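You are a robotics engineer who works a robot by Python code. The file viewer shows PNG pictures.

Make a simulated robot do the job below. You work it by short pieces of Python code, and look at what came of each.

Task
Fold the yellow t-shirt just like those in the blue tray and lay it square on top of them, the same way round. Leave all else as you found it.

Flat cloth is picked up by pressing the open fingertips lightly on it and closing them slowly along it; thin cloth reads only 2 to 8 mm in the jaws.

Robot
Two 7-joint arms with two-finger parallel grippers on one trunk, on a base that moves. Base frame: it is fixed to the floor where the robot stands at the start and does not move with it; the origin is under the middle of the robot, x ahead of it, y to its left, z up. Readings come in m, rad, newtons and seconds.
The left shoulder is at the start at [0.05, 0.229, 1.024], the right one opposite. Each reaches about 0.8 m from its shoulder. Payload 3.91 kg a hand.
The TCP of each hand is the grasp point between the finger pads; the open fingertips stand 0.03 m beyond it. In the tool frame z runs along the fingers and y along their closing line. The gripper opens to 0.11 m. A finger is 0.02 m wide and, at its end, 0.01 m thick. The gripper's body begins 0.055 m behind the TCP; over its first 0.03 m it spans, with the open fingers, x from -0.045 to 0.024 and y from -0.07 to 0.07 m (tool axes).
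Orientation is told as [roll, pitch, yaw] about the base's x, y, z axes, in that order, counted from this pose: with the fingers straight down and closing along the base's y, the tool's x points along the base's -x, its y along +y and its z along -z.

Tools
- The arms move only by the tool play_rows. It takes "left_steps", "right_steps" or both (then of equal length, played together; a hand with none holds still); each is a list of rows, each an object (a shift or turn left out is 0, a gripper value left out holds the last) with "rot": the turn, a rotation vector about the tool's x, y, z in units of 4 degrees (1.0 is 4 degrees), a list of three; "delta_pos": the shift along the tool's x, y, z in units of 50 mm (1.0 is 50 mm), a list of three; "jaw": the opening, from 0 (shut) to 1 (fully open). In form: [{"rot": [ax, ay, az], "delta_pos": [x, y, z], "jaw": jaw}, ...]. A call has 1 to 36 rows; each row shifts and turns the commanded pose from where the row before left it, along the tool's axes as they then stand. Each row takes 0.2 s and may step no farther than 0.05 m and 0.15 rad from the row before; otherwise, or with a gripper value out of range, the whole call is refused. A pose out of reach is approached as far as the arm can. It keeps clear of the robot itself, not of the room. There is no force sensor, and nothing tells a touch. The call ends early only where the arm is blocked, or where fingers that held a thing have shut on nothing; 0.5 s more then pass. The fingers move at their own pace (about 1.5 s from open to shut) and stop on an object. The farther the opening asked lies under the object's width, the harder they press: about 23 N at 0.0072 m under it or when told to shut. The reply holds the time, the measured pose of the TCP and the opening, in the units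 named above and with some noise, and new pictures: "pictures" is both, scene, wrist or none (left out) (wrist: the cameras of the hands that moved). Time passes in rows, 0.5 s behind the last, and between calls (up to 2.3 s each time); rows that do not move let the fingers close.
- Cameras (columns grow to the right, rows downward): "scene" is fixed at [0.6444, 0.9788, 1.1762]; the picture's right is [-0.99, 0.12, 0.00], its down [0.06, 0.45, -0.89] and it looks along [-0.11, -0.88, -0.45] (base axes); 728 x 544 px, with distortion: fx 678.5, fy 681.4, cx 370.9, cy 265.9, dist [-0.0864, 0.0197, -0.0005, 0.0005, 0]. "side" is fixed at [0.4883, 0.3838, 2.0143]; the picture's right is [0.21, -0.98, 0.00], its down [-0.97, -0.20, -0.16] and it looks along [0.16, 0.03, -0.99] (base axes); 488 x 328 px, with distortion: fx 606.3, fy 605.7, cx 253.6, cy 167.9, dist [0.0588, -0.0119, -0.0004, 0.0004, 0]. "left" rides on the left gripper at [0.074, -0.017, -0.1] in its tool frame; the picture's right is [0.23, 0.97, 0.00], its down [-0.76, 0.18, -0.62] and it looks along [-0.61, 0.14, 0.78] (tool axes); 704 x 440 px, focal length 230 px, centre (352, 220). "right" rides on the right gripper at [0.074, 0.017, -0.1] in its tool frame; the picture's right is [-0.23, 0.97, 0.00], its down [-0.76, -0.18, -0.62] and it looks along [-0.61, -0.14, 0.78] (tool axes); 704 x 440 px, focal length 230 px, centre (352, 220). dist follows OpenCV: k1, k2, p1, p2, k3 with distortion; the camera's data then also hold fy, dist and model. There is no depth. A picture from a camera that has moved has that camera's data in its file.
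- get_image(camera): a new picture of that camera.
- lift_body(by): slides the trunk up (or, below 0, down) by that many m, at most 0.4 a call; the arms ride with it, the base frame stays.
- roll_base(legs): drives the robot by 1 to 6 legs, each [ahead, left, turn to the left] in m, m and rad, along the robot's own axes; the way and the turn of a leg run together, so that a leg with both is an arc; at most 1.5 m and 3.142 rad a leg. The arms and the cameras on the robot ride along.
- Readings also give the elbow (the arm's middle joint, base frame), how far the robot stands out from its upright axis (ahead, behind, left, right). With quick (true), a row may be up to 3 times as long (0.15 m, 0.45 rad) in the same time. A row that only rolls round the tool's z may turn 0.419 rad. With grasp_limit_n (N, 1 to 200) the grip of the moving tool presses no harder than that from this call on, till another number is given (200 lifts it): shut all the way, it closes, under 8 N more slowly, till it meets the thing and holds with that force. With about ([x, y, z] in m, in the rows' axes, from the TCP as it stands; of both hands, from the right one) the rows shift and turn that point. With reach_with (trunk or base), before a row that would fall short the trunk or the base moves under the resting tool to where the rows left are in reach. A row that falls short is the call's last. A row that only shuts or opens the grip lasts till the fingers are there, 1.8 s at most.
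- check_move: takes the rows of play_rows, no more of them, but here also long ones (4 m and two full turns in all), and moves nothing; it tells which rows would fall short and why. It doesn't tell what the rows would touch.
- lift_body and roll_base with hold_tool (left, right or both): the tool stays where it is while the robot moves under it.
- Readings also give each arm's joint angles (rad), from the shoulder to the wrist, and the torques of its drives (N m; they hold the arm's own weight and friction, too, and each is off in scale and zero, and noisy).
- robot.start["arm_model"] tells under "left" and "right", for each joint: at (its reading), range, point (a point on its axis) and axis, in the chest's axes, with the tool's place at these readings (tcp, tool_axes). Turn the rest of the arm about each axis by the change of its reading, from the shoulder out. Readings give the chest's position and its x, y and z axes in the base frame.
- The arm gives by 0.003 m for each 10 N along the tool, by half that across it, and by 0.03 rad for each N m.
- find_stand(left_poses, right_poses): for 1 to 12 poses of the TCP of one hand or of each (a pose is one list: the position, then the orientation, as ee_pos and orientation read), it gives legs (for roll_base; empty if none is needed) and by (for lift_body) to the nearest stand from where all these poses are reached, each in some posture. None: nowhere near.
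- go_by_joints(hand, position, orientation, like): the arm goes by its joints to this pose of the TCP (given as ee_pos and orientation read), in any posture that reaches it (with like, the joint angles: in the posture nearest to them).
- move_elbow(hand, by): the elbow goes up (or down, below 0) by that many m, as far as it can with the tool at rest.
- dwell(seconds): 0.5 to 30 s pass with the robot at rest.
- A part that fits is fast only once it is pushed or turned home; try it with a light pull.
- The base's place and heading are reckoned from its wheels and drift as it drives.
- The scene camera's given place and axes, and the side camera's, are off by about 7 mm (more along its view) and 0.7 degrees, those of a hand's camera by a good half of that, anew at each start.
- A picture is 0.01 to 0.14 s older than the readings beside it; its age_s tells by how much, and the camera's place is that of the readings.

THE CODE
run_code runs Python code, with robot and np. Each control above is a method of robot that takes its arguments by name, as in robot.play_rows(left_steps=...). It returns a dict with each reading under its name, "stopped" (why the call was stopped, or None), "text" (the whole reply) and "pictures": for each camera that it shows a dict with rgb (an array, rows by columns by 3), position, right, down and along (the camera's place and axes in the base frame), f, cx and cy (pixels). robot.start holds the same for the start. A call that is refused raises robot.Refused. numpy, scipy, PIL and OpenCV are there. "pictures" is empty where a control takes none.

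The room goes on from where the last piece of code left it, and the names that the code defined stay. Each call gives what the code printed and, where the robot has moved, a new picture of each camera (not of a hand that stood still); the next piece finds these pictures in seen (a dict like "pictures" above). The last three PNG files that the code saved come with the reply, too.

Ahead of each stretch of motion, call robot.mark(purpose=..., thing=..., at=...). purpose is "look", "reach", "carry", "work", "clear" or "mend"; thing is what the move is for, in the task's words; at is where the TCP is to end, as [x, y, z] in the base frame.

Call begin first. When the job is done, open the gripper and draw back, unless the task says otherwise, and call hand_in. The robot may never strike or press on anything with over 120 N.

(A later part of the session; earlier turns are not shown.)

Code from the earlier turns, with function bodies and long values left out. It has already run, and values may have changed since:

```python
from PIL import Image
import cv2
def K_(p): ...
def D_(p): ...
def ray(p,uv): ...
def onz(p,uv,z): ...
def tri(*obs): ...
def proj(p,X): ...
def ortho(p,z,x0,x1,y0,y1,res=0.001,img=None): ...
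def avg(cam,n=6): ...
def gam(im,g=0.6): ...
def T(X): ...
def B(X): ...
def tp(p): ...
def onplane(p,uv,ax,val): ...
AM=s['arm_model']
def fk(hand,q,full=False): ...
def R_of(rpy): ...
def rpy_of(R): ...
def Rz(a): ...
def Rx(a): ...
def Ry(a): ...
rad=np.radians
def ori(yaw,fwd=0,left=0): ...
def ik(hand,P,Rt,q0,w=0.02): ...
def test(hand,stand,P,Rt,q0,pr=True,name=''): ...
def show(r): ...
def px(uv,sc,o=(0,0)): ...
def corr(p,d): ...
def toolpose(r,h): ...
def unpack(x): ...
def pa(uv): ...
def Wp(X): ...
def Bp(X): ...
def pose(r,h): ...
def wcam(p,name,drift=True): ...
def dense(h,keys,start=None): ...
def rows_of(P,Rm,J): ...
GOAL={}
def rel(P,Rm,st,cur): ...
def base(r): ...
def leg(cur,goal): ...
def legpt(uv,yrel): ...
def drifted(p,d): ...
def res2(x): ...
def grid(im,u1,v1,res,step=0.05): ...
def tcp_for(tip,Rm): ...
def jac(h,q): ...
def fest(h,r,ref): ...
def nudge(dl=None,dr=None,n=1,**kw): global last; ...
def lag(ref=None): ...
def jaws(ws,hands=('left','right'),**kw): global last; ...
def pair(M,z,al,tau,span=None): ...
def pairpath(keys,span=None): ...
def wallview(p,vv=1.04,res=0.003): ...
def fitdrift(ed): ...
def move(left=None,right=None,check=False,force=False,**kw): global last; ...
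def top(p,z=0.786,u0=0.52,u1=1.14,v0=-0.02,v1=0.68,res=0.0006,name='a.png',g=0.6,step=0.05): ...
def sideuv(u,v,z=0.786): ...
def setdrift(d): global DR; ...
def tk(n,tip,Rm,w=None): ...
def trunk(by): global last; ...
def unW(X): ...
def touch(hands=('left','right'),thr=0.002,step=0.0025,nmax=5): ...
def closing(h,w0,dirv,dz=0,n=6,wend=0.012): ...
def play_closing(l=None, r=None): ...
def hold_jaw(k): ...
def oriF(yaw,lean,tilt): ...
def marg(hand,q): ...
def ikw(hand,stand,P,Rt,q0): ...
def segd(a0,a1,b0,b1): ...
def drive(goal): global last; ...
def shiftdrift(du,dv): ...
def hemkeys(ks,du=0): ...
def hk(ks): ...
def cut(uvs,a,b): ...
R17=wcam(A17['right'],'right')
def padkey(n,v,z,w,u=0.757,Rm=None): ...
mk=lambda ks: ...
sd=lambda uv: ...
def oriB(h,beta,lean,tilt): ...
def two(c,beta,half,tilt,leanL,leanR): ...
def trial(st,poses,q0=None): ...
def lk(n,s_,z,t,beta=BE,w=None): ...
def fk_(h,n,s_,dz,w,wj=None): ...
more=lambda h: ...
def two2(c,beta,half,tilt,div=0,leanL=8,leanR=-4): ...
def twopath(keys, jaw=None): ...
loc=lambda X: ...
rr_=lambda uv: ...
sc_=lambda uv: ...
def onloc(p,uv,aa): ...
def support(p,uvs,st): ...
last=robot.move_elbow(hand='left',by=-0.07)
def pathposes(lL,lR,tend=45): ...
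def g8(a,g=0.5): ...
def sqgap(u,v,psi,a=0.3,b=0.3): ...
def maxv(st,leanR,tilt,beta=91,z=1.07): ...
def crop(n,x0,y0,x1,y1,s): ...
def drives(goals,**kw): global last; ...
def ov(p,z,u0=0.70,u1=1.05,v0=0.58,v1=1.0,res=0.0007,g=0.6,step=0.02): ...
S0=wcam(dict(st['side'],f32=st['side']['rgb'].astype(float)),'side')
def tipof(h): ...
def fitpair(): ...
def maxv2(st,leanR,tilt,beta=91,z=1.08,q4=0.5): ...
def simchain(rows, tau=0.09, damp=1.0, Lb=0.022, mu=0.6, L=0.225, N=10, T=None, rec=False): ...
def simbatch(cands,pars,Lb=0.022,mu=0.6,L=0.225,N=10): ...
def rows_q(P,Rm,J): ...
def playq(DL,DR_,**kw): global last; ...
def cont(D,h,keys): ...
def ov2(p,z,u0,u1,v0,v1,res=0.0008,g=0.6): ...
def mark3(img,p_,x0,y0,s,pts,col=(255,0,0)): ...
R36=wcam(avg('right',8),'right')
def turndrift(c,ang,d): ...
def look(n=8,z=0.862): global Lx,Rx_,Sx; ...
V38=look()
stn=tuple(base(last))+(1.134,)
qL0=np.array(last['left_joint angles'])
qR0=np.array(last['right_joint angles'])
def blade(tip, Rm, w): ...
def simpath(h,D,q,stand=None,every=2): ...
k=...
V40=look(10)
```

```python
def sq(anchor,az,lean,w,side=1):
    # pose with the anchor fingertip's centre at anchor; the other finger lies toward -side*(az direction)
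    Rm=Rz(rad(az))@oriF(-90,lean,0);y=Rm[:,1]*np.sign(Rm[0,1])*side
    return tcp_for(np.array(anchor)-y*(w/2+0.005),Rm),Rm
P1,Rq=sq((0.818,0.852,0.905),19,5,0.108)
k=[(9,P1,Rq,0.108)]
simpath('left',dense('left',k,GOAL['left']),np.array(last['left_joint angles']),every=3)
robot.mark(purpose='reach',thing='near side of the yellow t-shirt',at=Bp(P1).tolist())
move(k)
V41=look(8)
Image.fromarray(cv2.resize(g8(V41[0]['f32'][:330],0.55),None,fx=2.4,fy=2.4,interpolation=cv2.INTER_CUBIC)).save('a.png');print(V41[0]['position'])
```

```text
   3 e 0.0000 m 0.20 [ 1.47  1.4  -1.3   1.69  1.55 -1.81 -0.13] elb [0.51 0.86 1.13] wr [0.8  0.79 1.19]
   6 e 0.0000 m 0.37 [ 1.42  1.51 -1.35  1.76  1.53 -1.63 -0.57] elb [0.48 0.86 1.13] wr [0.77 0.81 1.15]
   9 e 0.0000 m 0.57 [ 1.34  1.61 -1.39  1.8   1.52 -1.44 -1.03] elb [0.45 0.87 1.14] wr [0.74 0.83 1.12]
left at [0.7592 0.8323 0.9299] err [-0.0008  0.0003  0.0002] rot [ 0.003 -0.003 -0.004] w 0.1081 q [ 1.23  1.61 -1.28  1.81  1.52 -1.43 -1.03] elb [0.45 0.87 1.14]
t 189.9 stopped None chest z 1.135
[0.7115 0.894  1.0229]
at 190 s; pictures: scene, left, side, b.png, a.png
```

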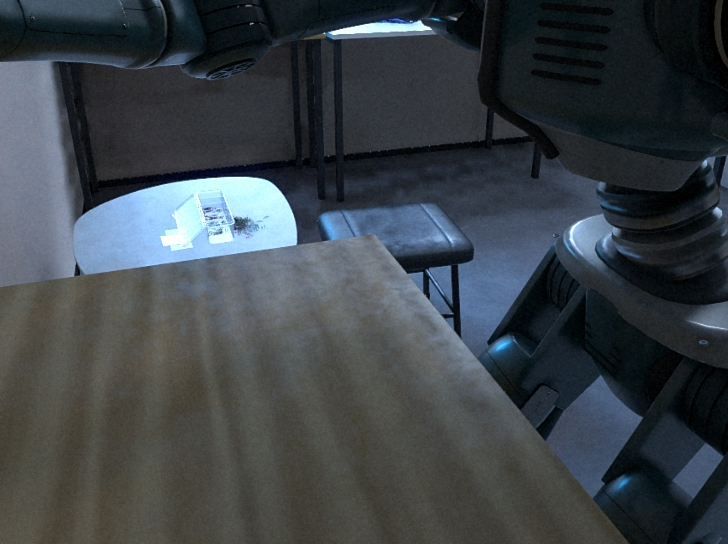

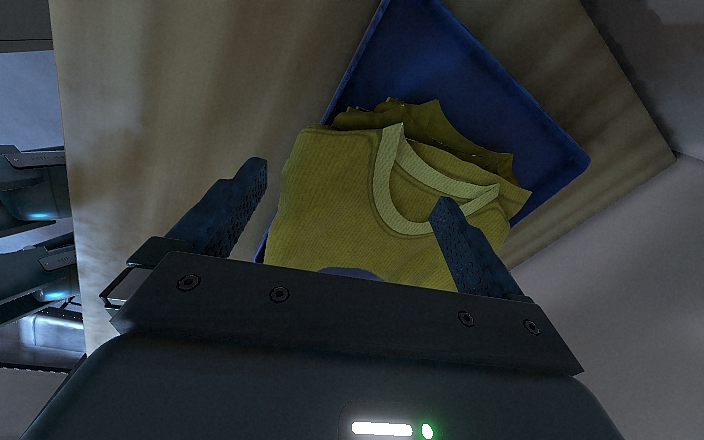

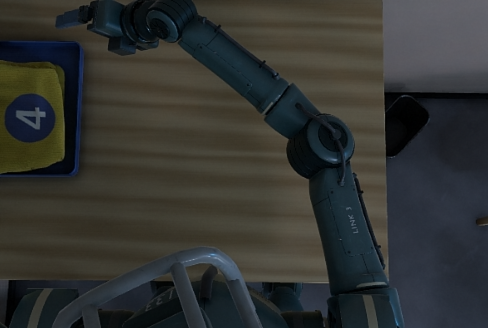

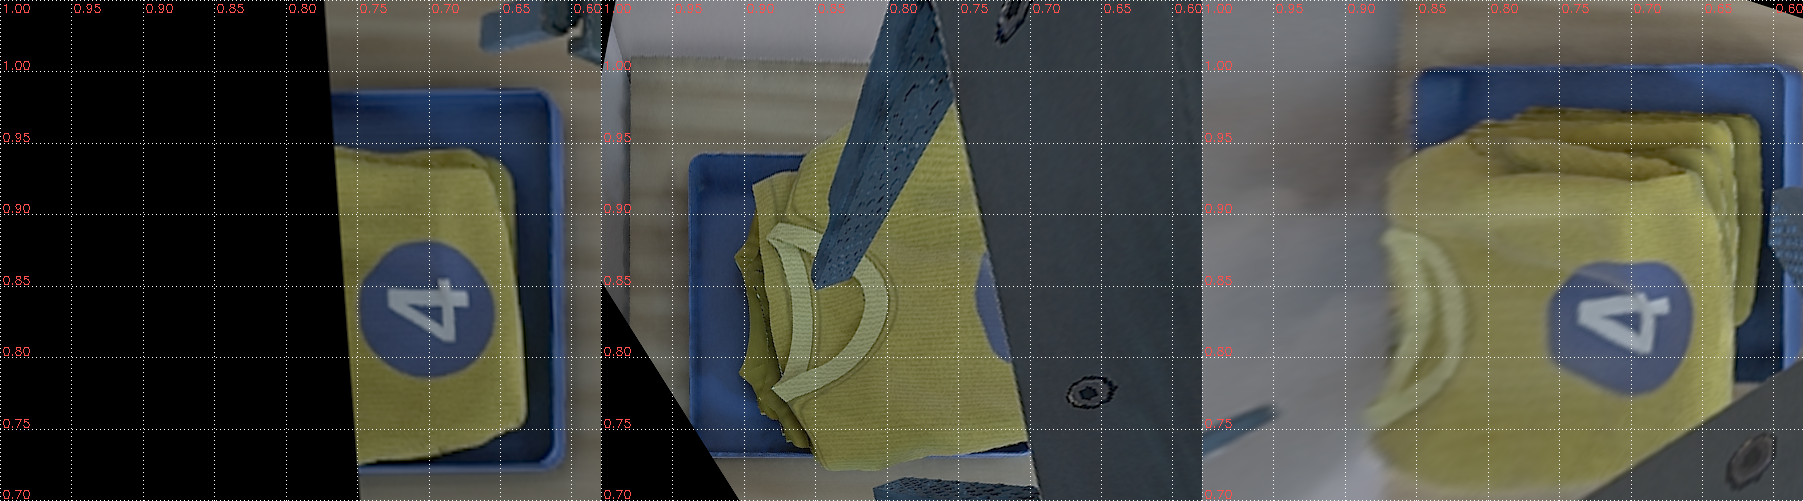

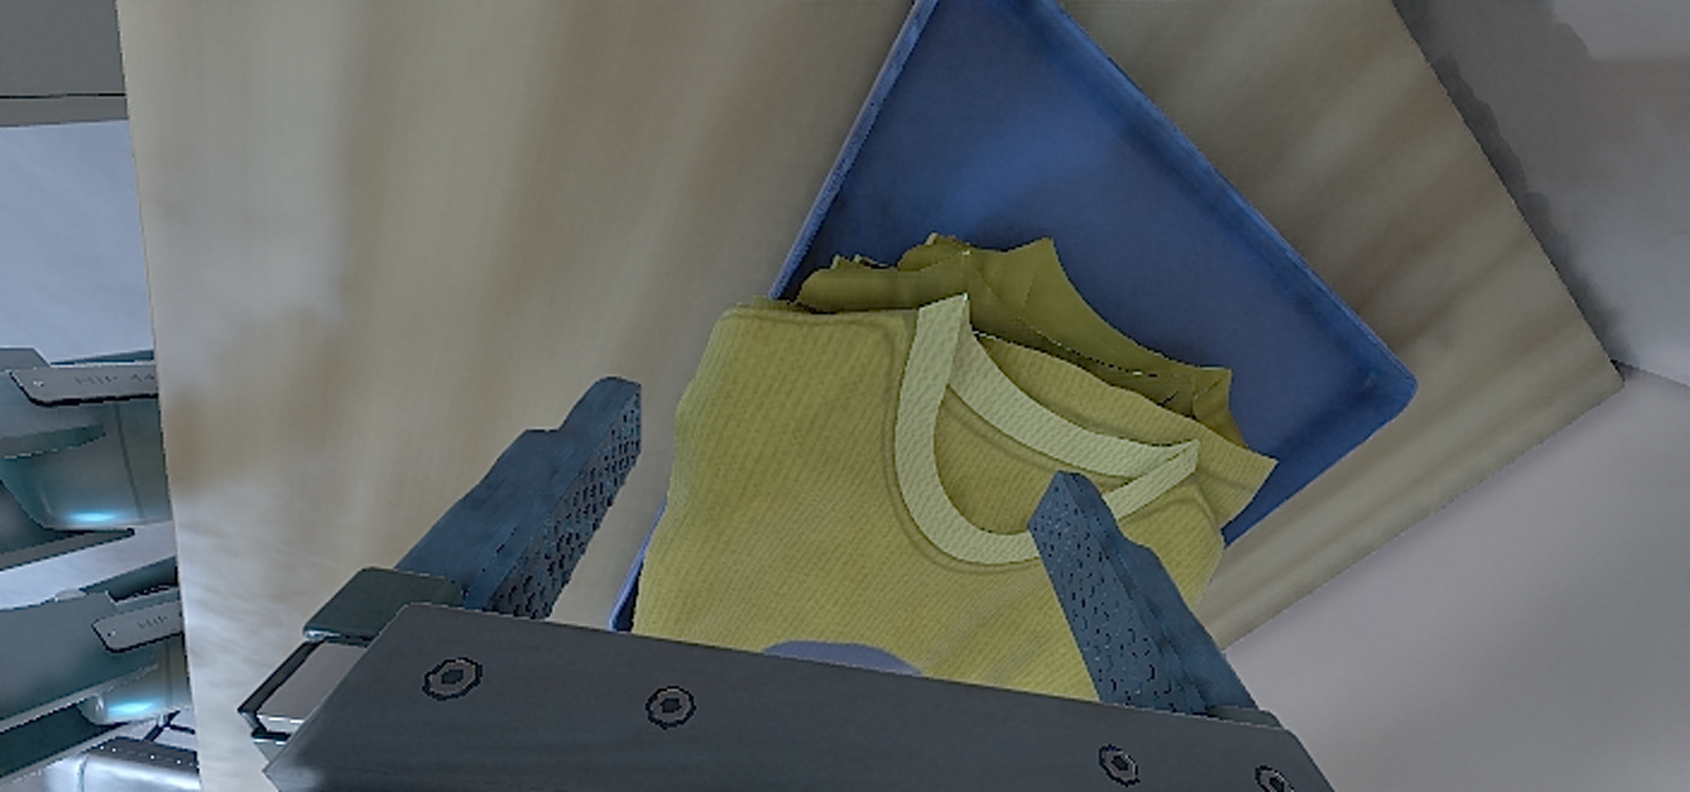

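```python
print('collar tip',tri((V40[0],(434.6,137.5)),(V41[0],(403,123))),'far tip',tri((V40[0],(402.5,218.5)),(V41[0],(499,184))),'hem corner',tri((V40[0],(398.5,240.5)),(V41[0],(532,192))),'shoulder',tri((V40[0],(421,73)),(V41[0],(301,130))))
AN=(0.817,0.853)
k=[(3,*sq((*AN,0.862),19,5,0.108),0.108),(6,*sq((*AN,0.850),19,5,0.108),0.108)]
robot.mark(purpose='work',thing='near side of the yellow t-shirt',at=Bp(k[-1][1]).tolist())
ref=last
move(k);lag(ref)
```

```text
collar tip (array([0.7779, 0.8797, 0.8613]), [0.0016, 0.0016]) far tip (array([0.8932, 0.883 , 0.8536]), [0.0009, 0.0009]) hem corner (array([0.9362, 0.8931, 0.8486]), [0.0017, 0.0017]) shoulder (array([0.7213, 0.8406, 0.8593]), [0.0001, 0.0001])
left at [0.7593 0.8332 0.8768] err [0.0003 0.0002 0.0021] rot [ 0.005 -0.009  0.002] w 0.1081 q [ 1.13  1.59 -1.35  1.79  1.48 -1.27 -1.01] elb [0.45 0.87 1.13]
t 191.3 stopped None chest z 1.1351
left [0.7593 0.8332 0.8768] lag [0.0003 0.0002 0.0021] rot [ 0.005 -0.009  0.002] w 0.1081 F [ 4.4 -0.2  4.4] None
right [0.9475 0.5382 1.0198] lag [-0.0003 -0.0005  0.0004] rot [ 0.  0. -0.] w 0.1002 F [0.2 1.1 0.5] None
at 191 s; pictures: scene, left, side
```

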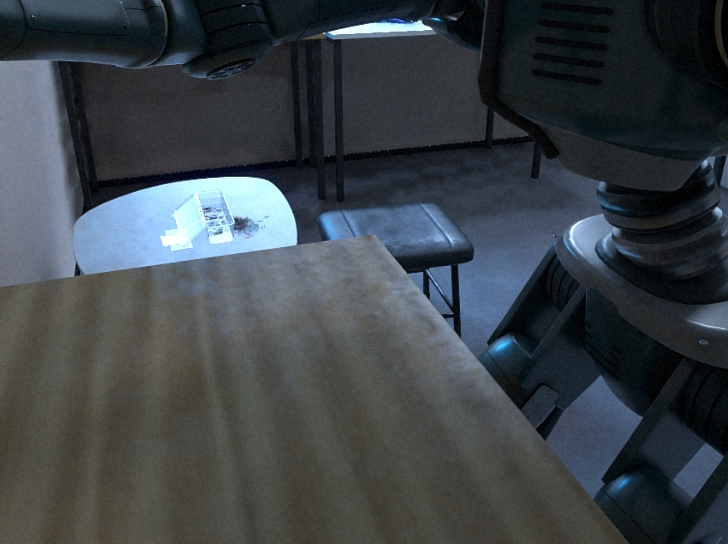

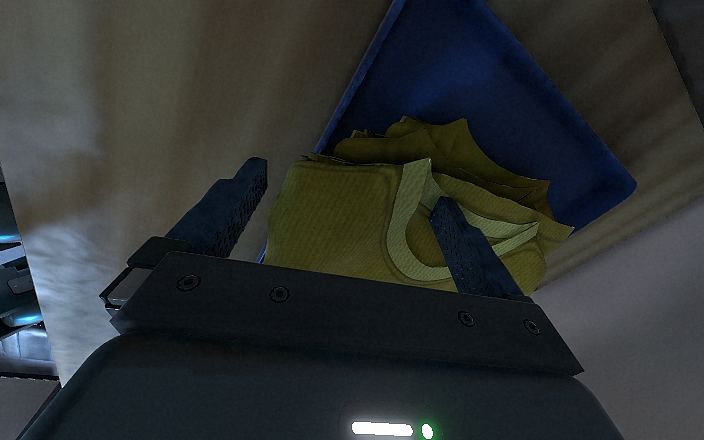

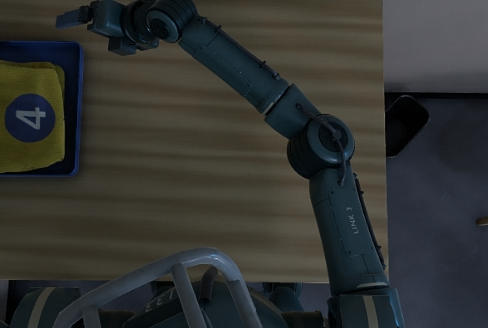

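```python
def sqpath(anchor,az,ws,leans,side=1,zs=None):
    ps=[sq((anchor[0],anchor[1],anchor[2] if zs is None else zs[i]),az,l,w,side) for i,(w,l) in enumerate(zip(ws,leans))]
    P=np.array([p[0] for p in ps]);Rm=np.array([p[1] for p in ps]);P[0],Rm[0]=GOAL['left']
    ws=np.array(ws);J=np.r_[ws[0],(ws[1:]+ws[:-1])/2];J[-1]=ws[-1]
    return P,Rm,J/0.11
ws=list(np.linspace(0.108,0.046,11))+[0.046];ls=list(np.linspace(5,9.5,11))+[9.5]
D=sqpath((*AN,0.8508),19,ws,ls)
robot.mark(purpose='work',thing='near side of the yellow t-shirt',at=Bp(D[0][-1]).tolist())
move(D);lag(ref)
V42=look(8)
```

```text
left at [0.7845 0.8421 0.878 ] err [-0.0017 -0.0003  0.0022] rot [ 0.003 -0.001 -0.004] w 0.0469 q [ 1.13  1.55 -1.34  1.73  1.44 -1.22 -1.03] elb [0.46 0.87 1.13]
t 193.6 stopped None chest z 1.1347
left [0.7845 0.8421 0.878 ] lag [-0.0017 -0.0003  0.0022] rot [ 0.003 -0.001 -0.004] w 0.0469 F [-0.4 -1.7  1.5] None
right [0.9472 0.5379 1.0198] lag [-0.0006 -0.0007  0.0004] rot [-0.    -0.001  0.   ] w 0.1002 F [-0.2  0.6  1. ] None
at 194 s; pictures: scene, left, side, b.png, a.png
```

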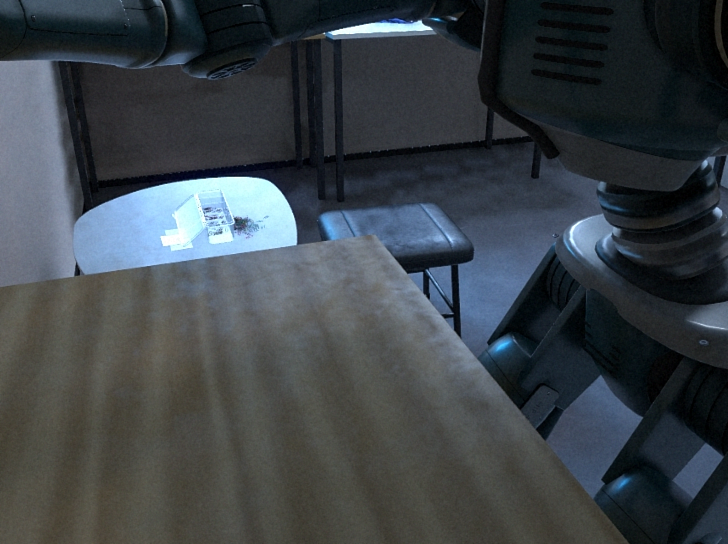

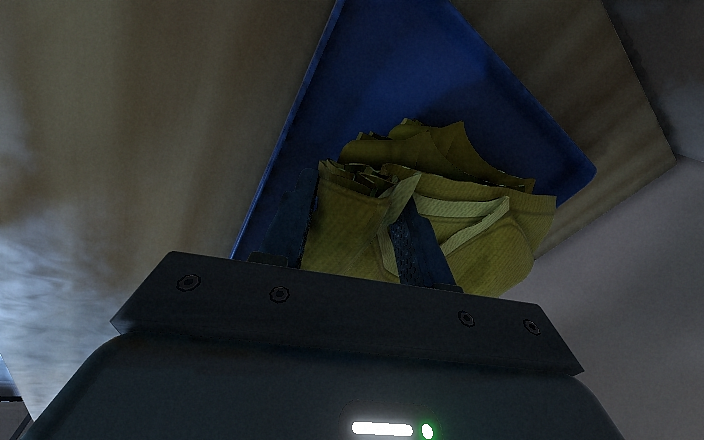

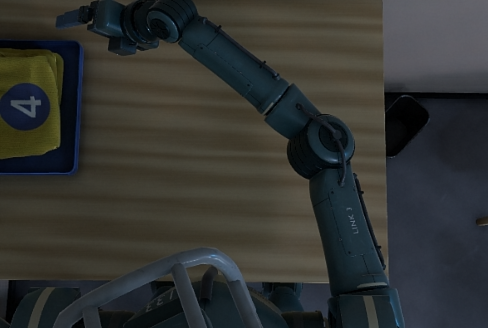

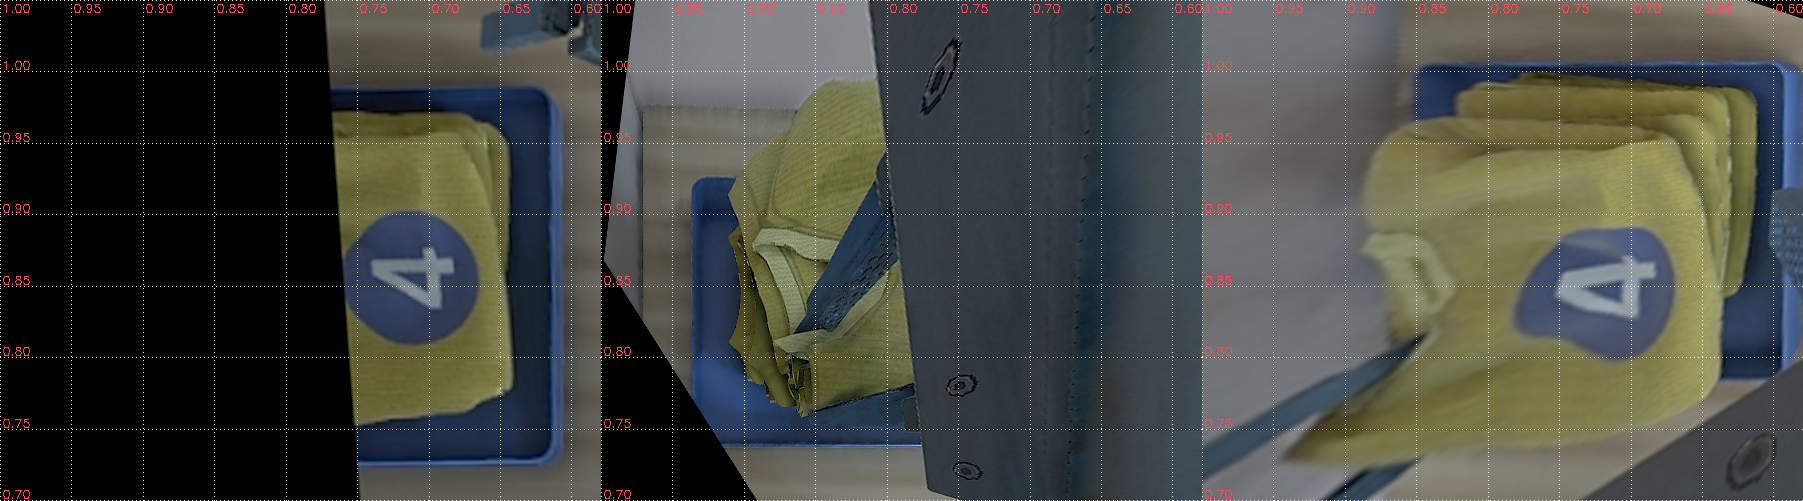

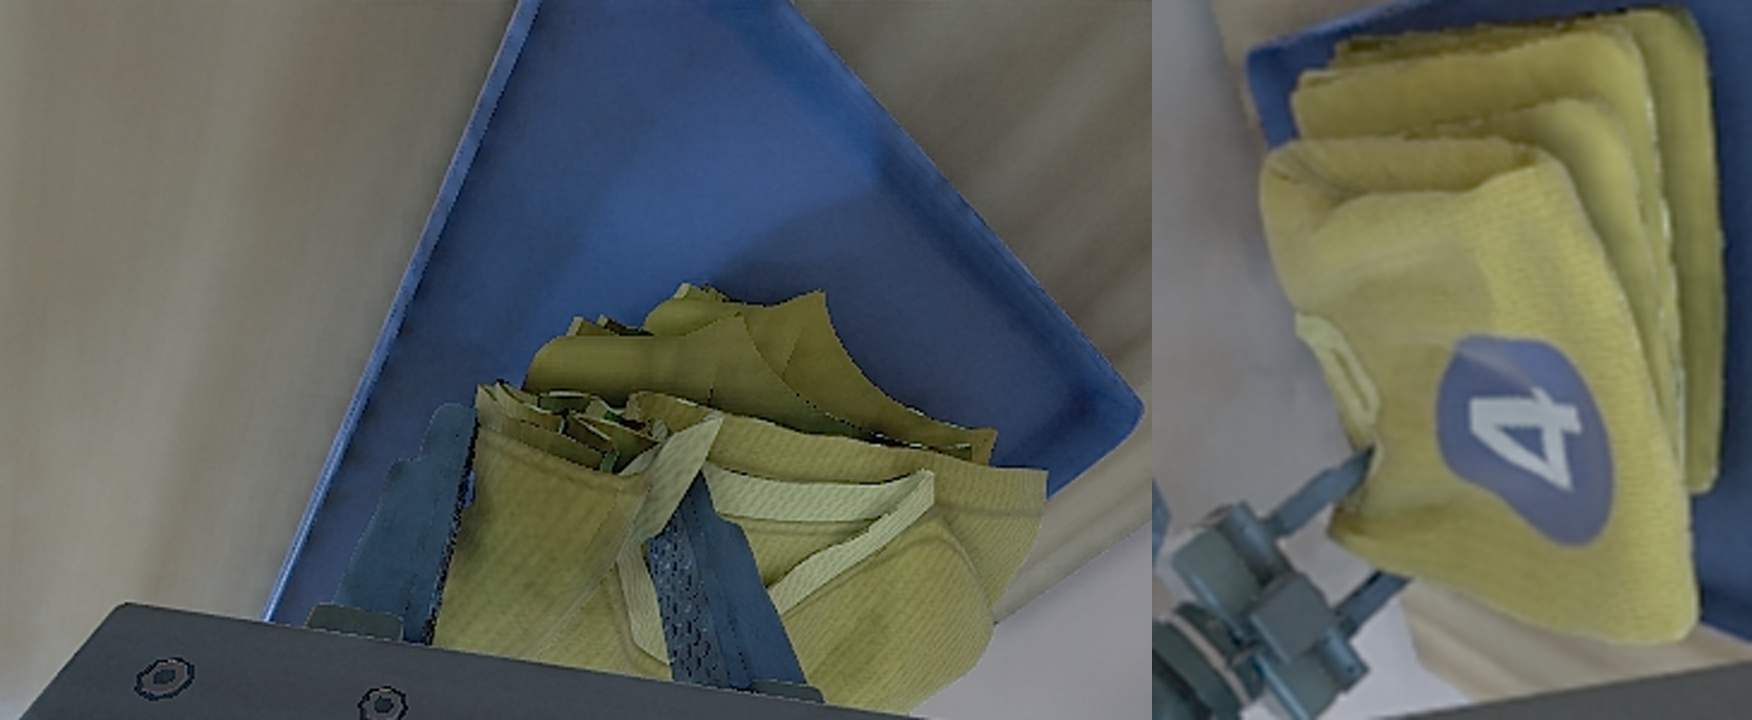

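```python
ws=[0.046,0.056,0.068,0.08,0.09,0.10,0.105,0.105,0.105];ls=[9.5,8,6,4,3,2,1,0,0];zs=[0.8508,0.8515,0.8525,0.854,0.862,0.885,0.915,0.94,0.95]
D=sqpath((*AN,0.85),19,ws,ls,zs=zs)
robot.mark(purpose='clear',thing='near side of the yellow t-shirt',at=Bp(D[0][-1]).tolist())
move(D)
V43=look(10)
Image.fromarray(np.hstack([ov2(V43[2],0.86,0.68,1.03,0.6,0.95,0.0006),ov2(V43[0],0.86,0.68,1.03,0.6,0.95,0.0006),ov2(V43[1],0.86,0.68,1.03,0.6,0.95,0.0006)])).save('b.png')
Image.fromarray(np.hstack([ov2(S0,0.83,0.70,1.03,0.6,0.80,0.0005),ov2(V40[2],0.83,0.70,1.03,0.6,0.80,0.0005),ov2(V43[2],0.83,0.70,1.03,0.6,0.80,0.0005)])).save('c.png')
print(V43[0]['position'])
```

```text
left at [0.7626 0.8345 0.9804] err [-0.      0.0003  0.0004] rot [-0.001  0.002 -0.   ] w 0.1053 q [ 1.27  1.54 -1.15  1.72  1.58 -1.69 -1.06] elb [0.47 0.87 1.13]
t 195.7 stopped None chest z 1.1347
[0.7228 0.8992 1.0755]
at 196 s; pictures: scene, left, side, a.png, b.png, c.png
```

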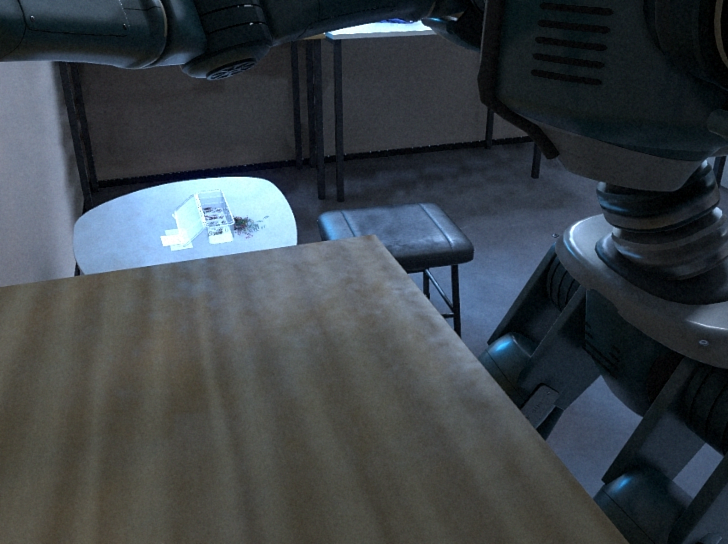

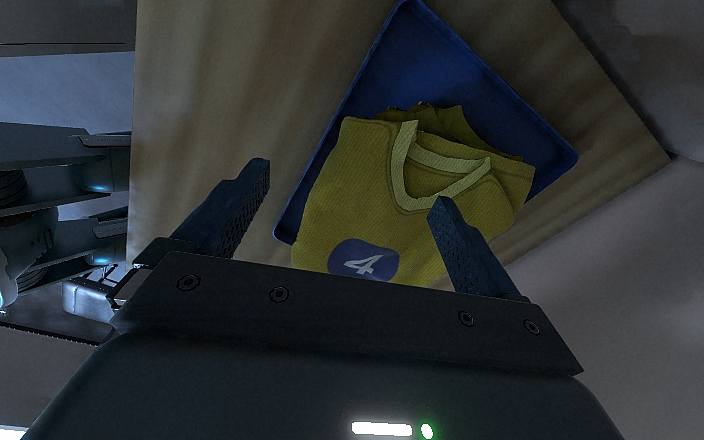

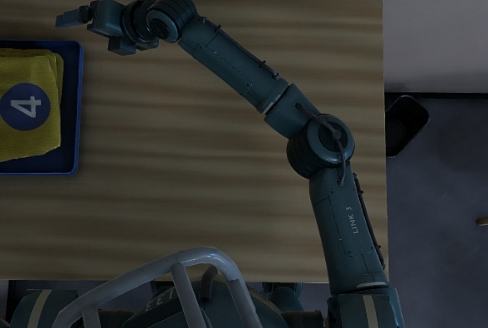

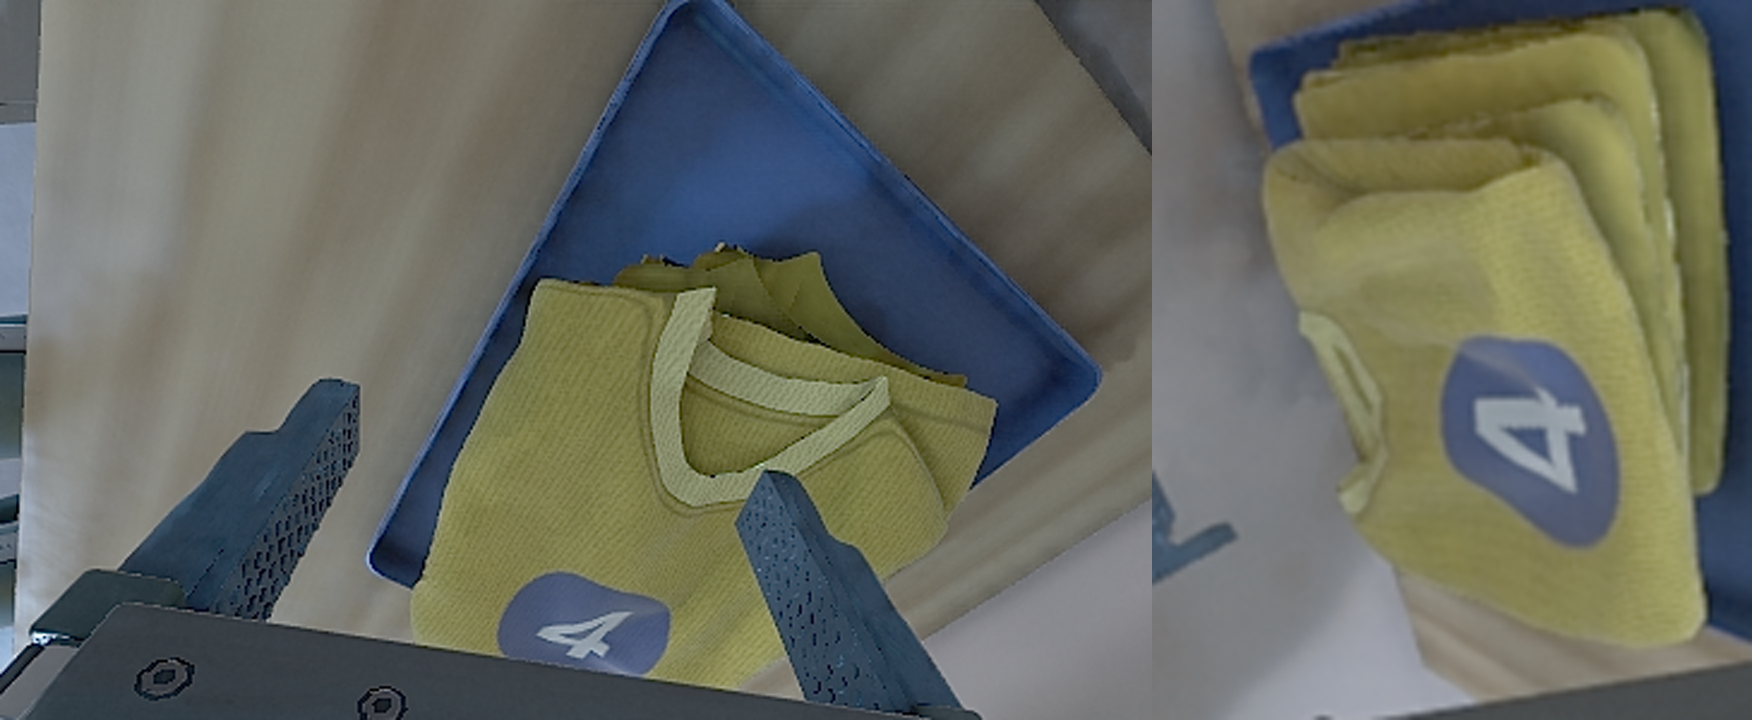

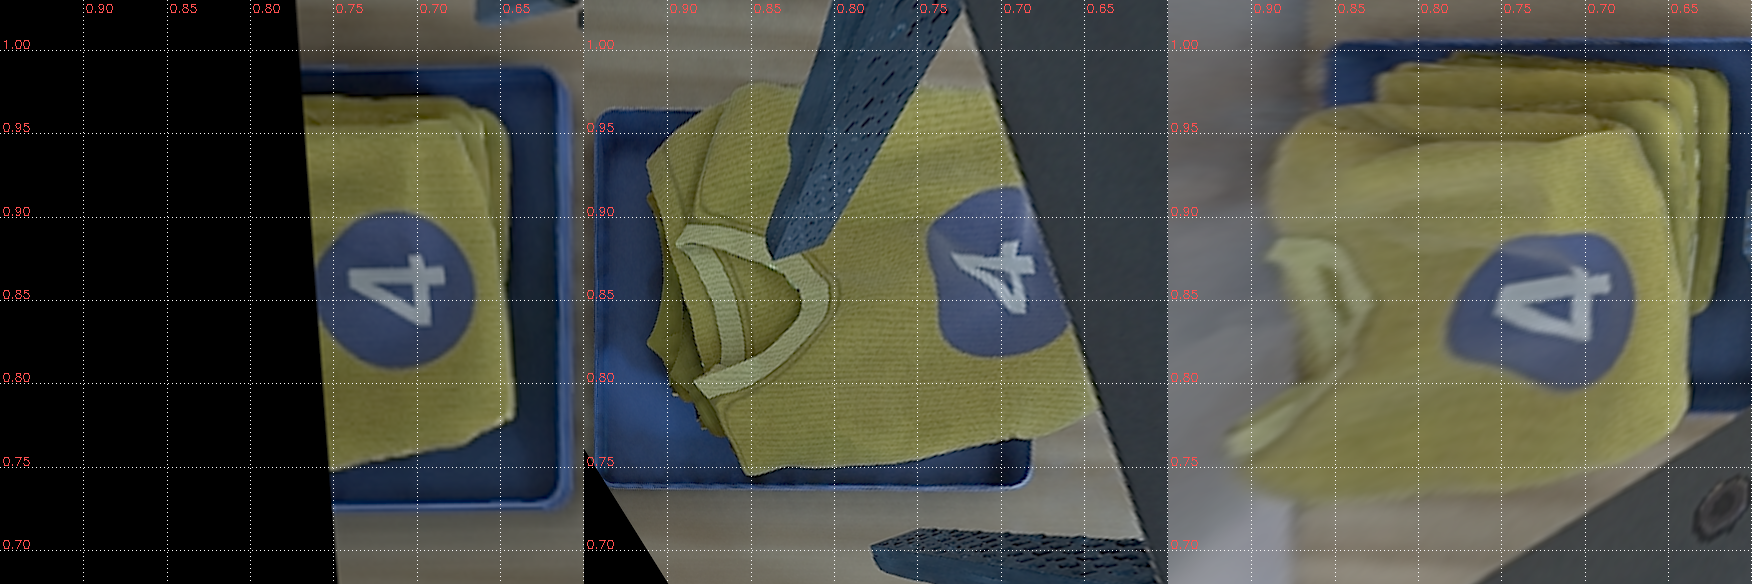

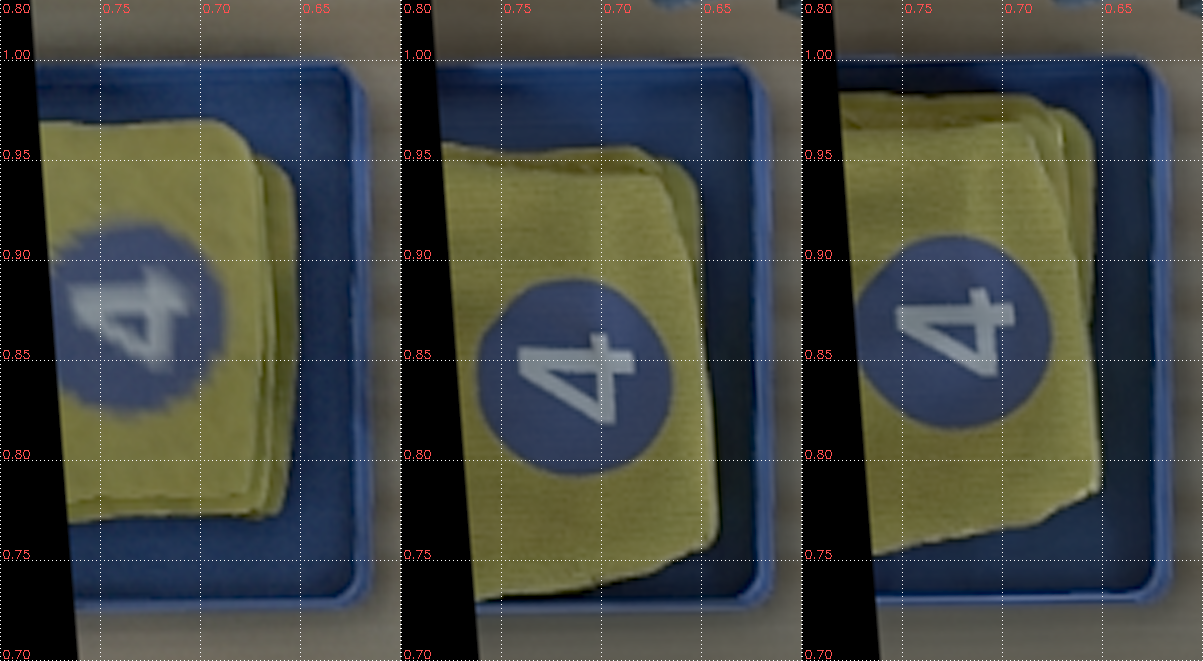

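```python
La=wcam(avg('left',24),'left');Ra=wcam(avg('right',24),'right')
def enh(a,s,lo=1,hi=99.7,g=0.7):
    a=np.asarray(a,float);l,h=np.percentile(a,[lo,hi]);a=np.clip((a-l)/(h-l),0,1)**g
    return cv2.resize((a*255).astype(np.uint8),None,fx=s,fy=s,interpolation=cv2.INTER_CUBIC)
Image.fromarray(np.vstack([enh(V41[0]['f32'][85:225,290:550],6),enh(La['f32'][85:225,290:550],6)])).save('a.png')
Image.fromarray(np.hstack([enh(V36R['f32'][70:250,290:440],4) if 'V36R' in globals() else enh(R36['f32'][70:250,290:440],4),enh(V38[1]['f32'][70:250,290:440],4),enh(Ra['f32'][70:250,290:440],4)])).save('b.png')
Image.fromarray(np.hstack([ov2(V41[0],0.83,0.72,1.02,0.80,0.96,0.0004,0.45),ov2(La,0.83,0.72,1.02,0.80,0.96,0.0004,0.45),ov2(R17,0.83,0.72,1.02,0.80,0.96,0.0004,0.5)])).save('c.png')
```

```text
at 196 s; pictures: a.png, b.png, c.png
```

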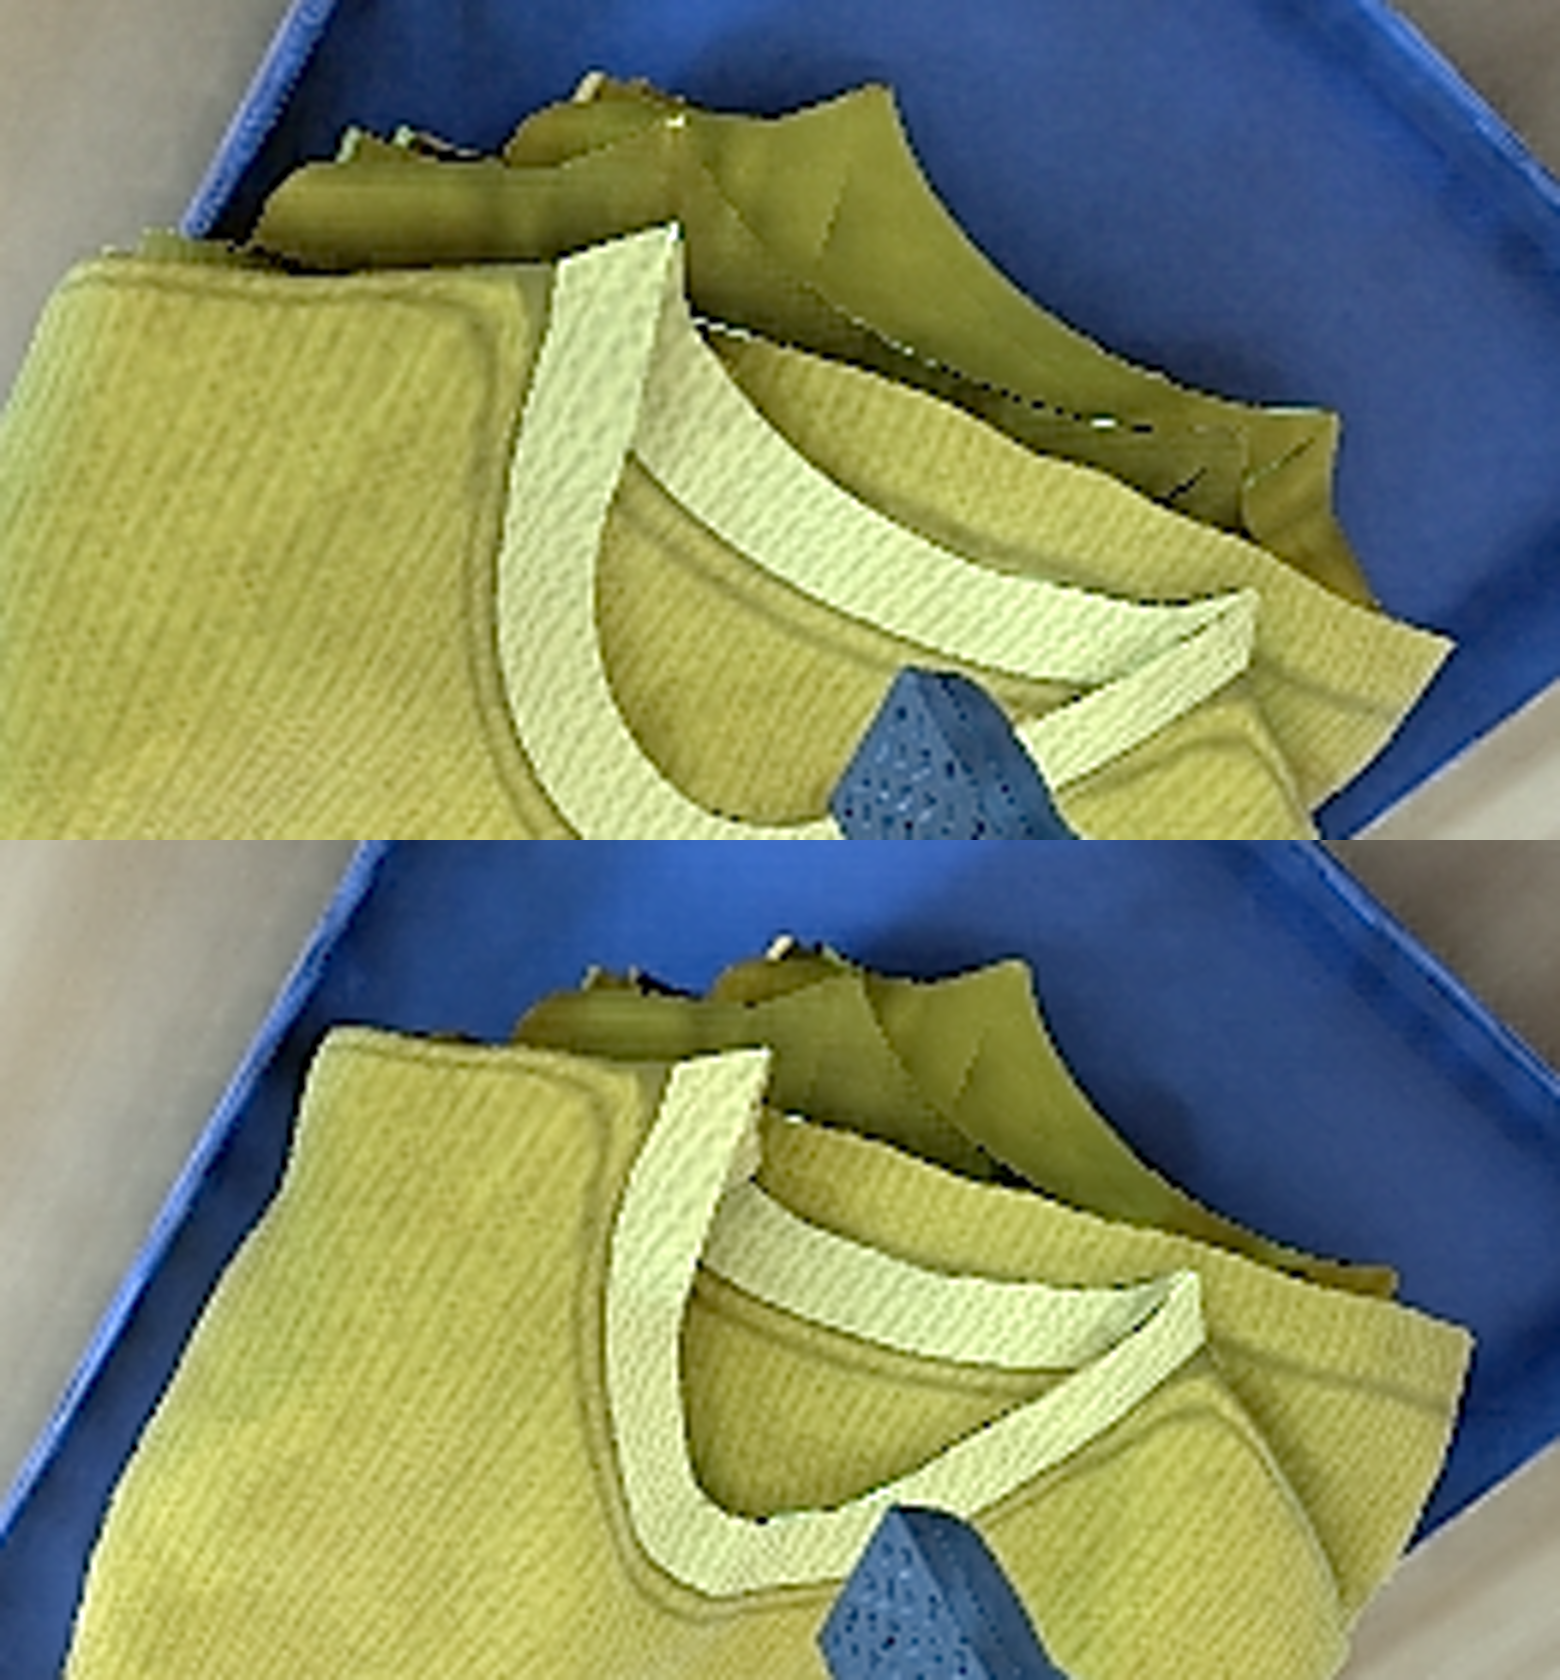

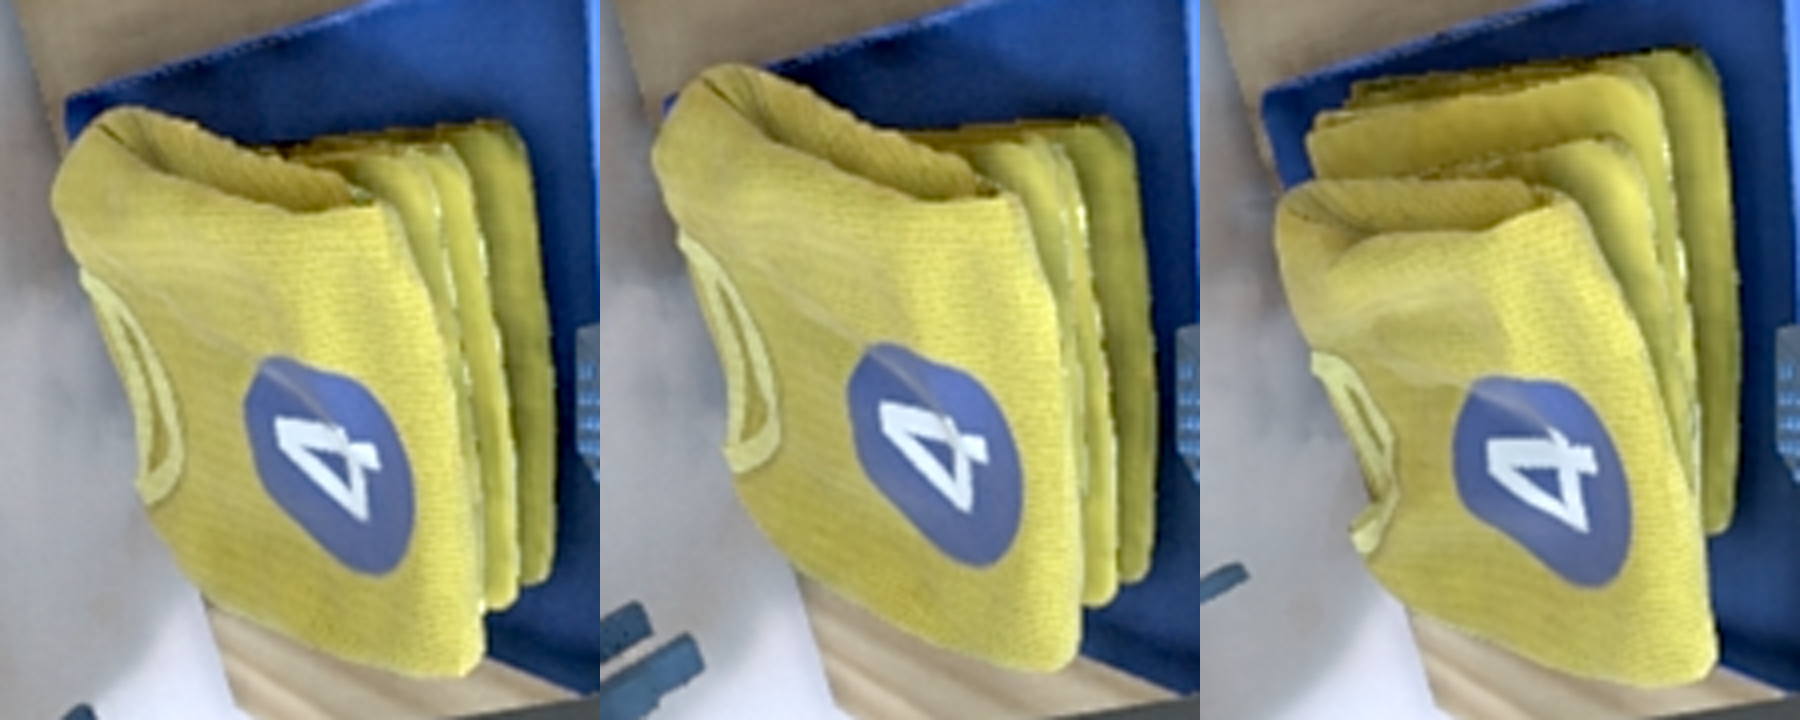

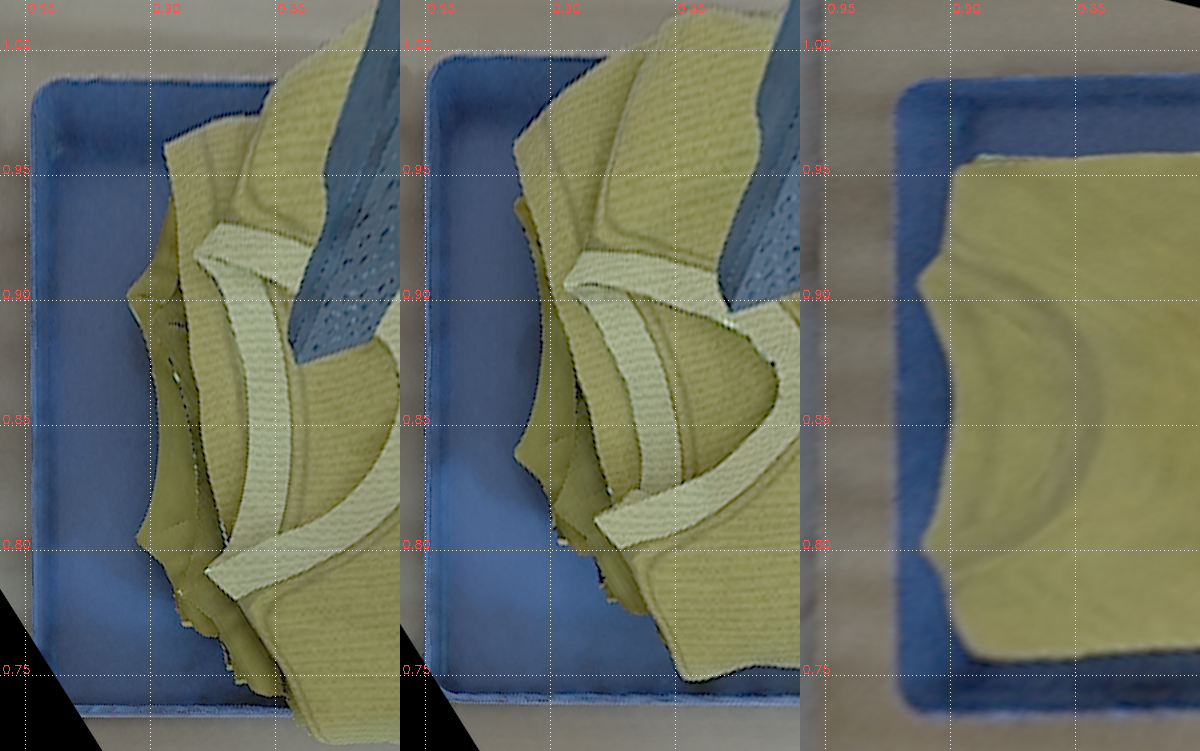

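```python
Sa=wcam(avg('side',16),'side')
a=enh(La['f32'][100:300,270:550],4);b=enh(Ra['f32'][100:255,295:435],5)
def ticks(img,x0,y0,s,step=10):
    for x in range((x0//step+1)*step,x0+img.shape[1]//s,step):
        X=int((x-x0+0.5)*s);cv2.line(img,(X,0),(X,8),(255,0,0),1)
        if x%20==0: cv2.putText(img,str(x),(X-12,20),0,0.4,(255,0,0),1)
    for y in range((y0//step+1)*step,y0+img.shape[0]//s,step):
        Y=int((y-y0+0.5)*s);cv2.line(img,(0,Y),(8,Y),(255,0,0),1)
        if y%20==0: cv2.putText(img,str(y),(10,Y+4),0,0.4,(255,0,0),1)
    return img
a=ticks(a,270,100,4);b=ticks(b,295,100,5);b=np.vstack([b,np.zeros((a.shape[0]-b.shape[0],b.shape[1],3),np.uint8)])
Image.fromarray(np.hstack([a,b])).save('a.png')
print('near tip',tri((La,(418,120)),(Ra,(329,205))))
print('far tip',tri((La,(489,157)),(Ra,(318,158.5))))
print('front band',tri((La,(410,210)),(Ra,(339,190))))
print('4 apex',tri((La,(377,256)),(Ra,(363,186))))
```

```text
near tip (array([0.7881, 0.8809, 0.8768]), [0.0087, 0.0087])
far tip (array([0.8841, 0.8938, 0.8565]), [0.0028, 0.0028])
front band (array([0.841 , 0.8104, 0.8789]), [0.0078, 0.0078])
4 apex (array([0.8595, 0.7331, 0.8738]), [0.0042, 0.0042])
at 196 s; pictures: a.png
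```

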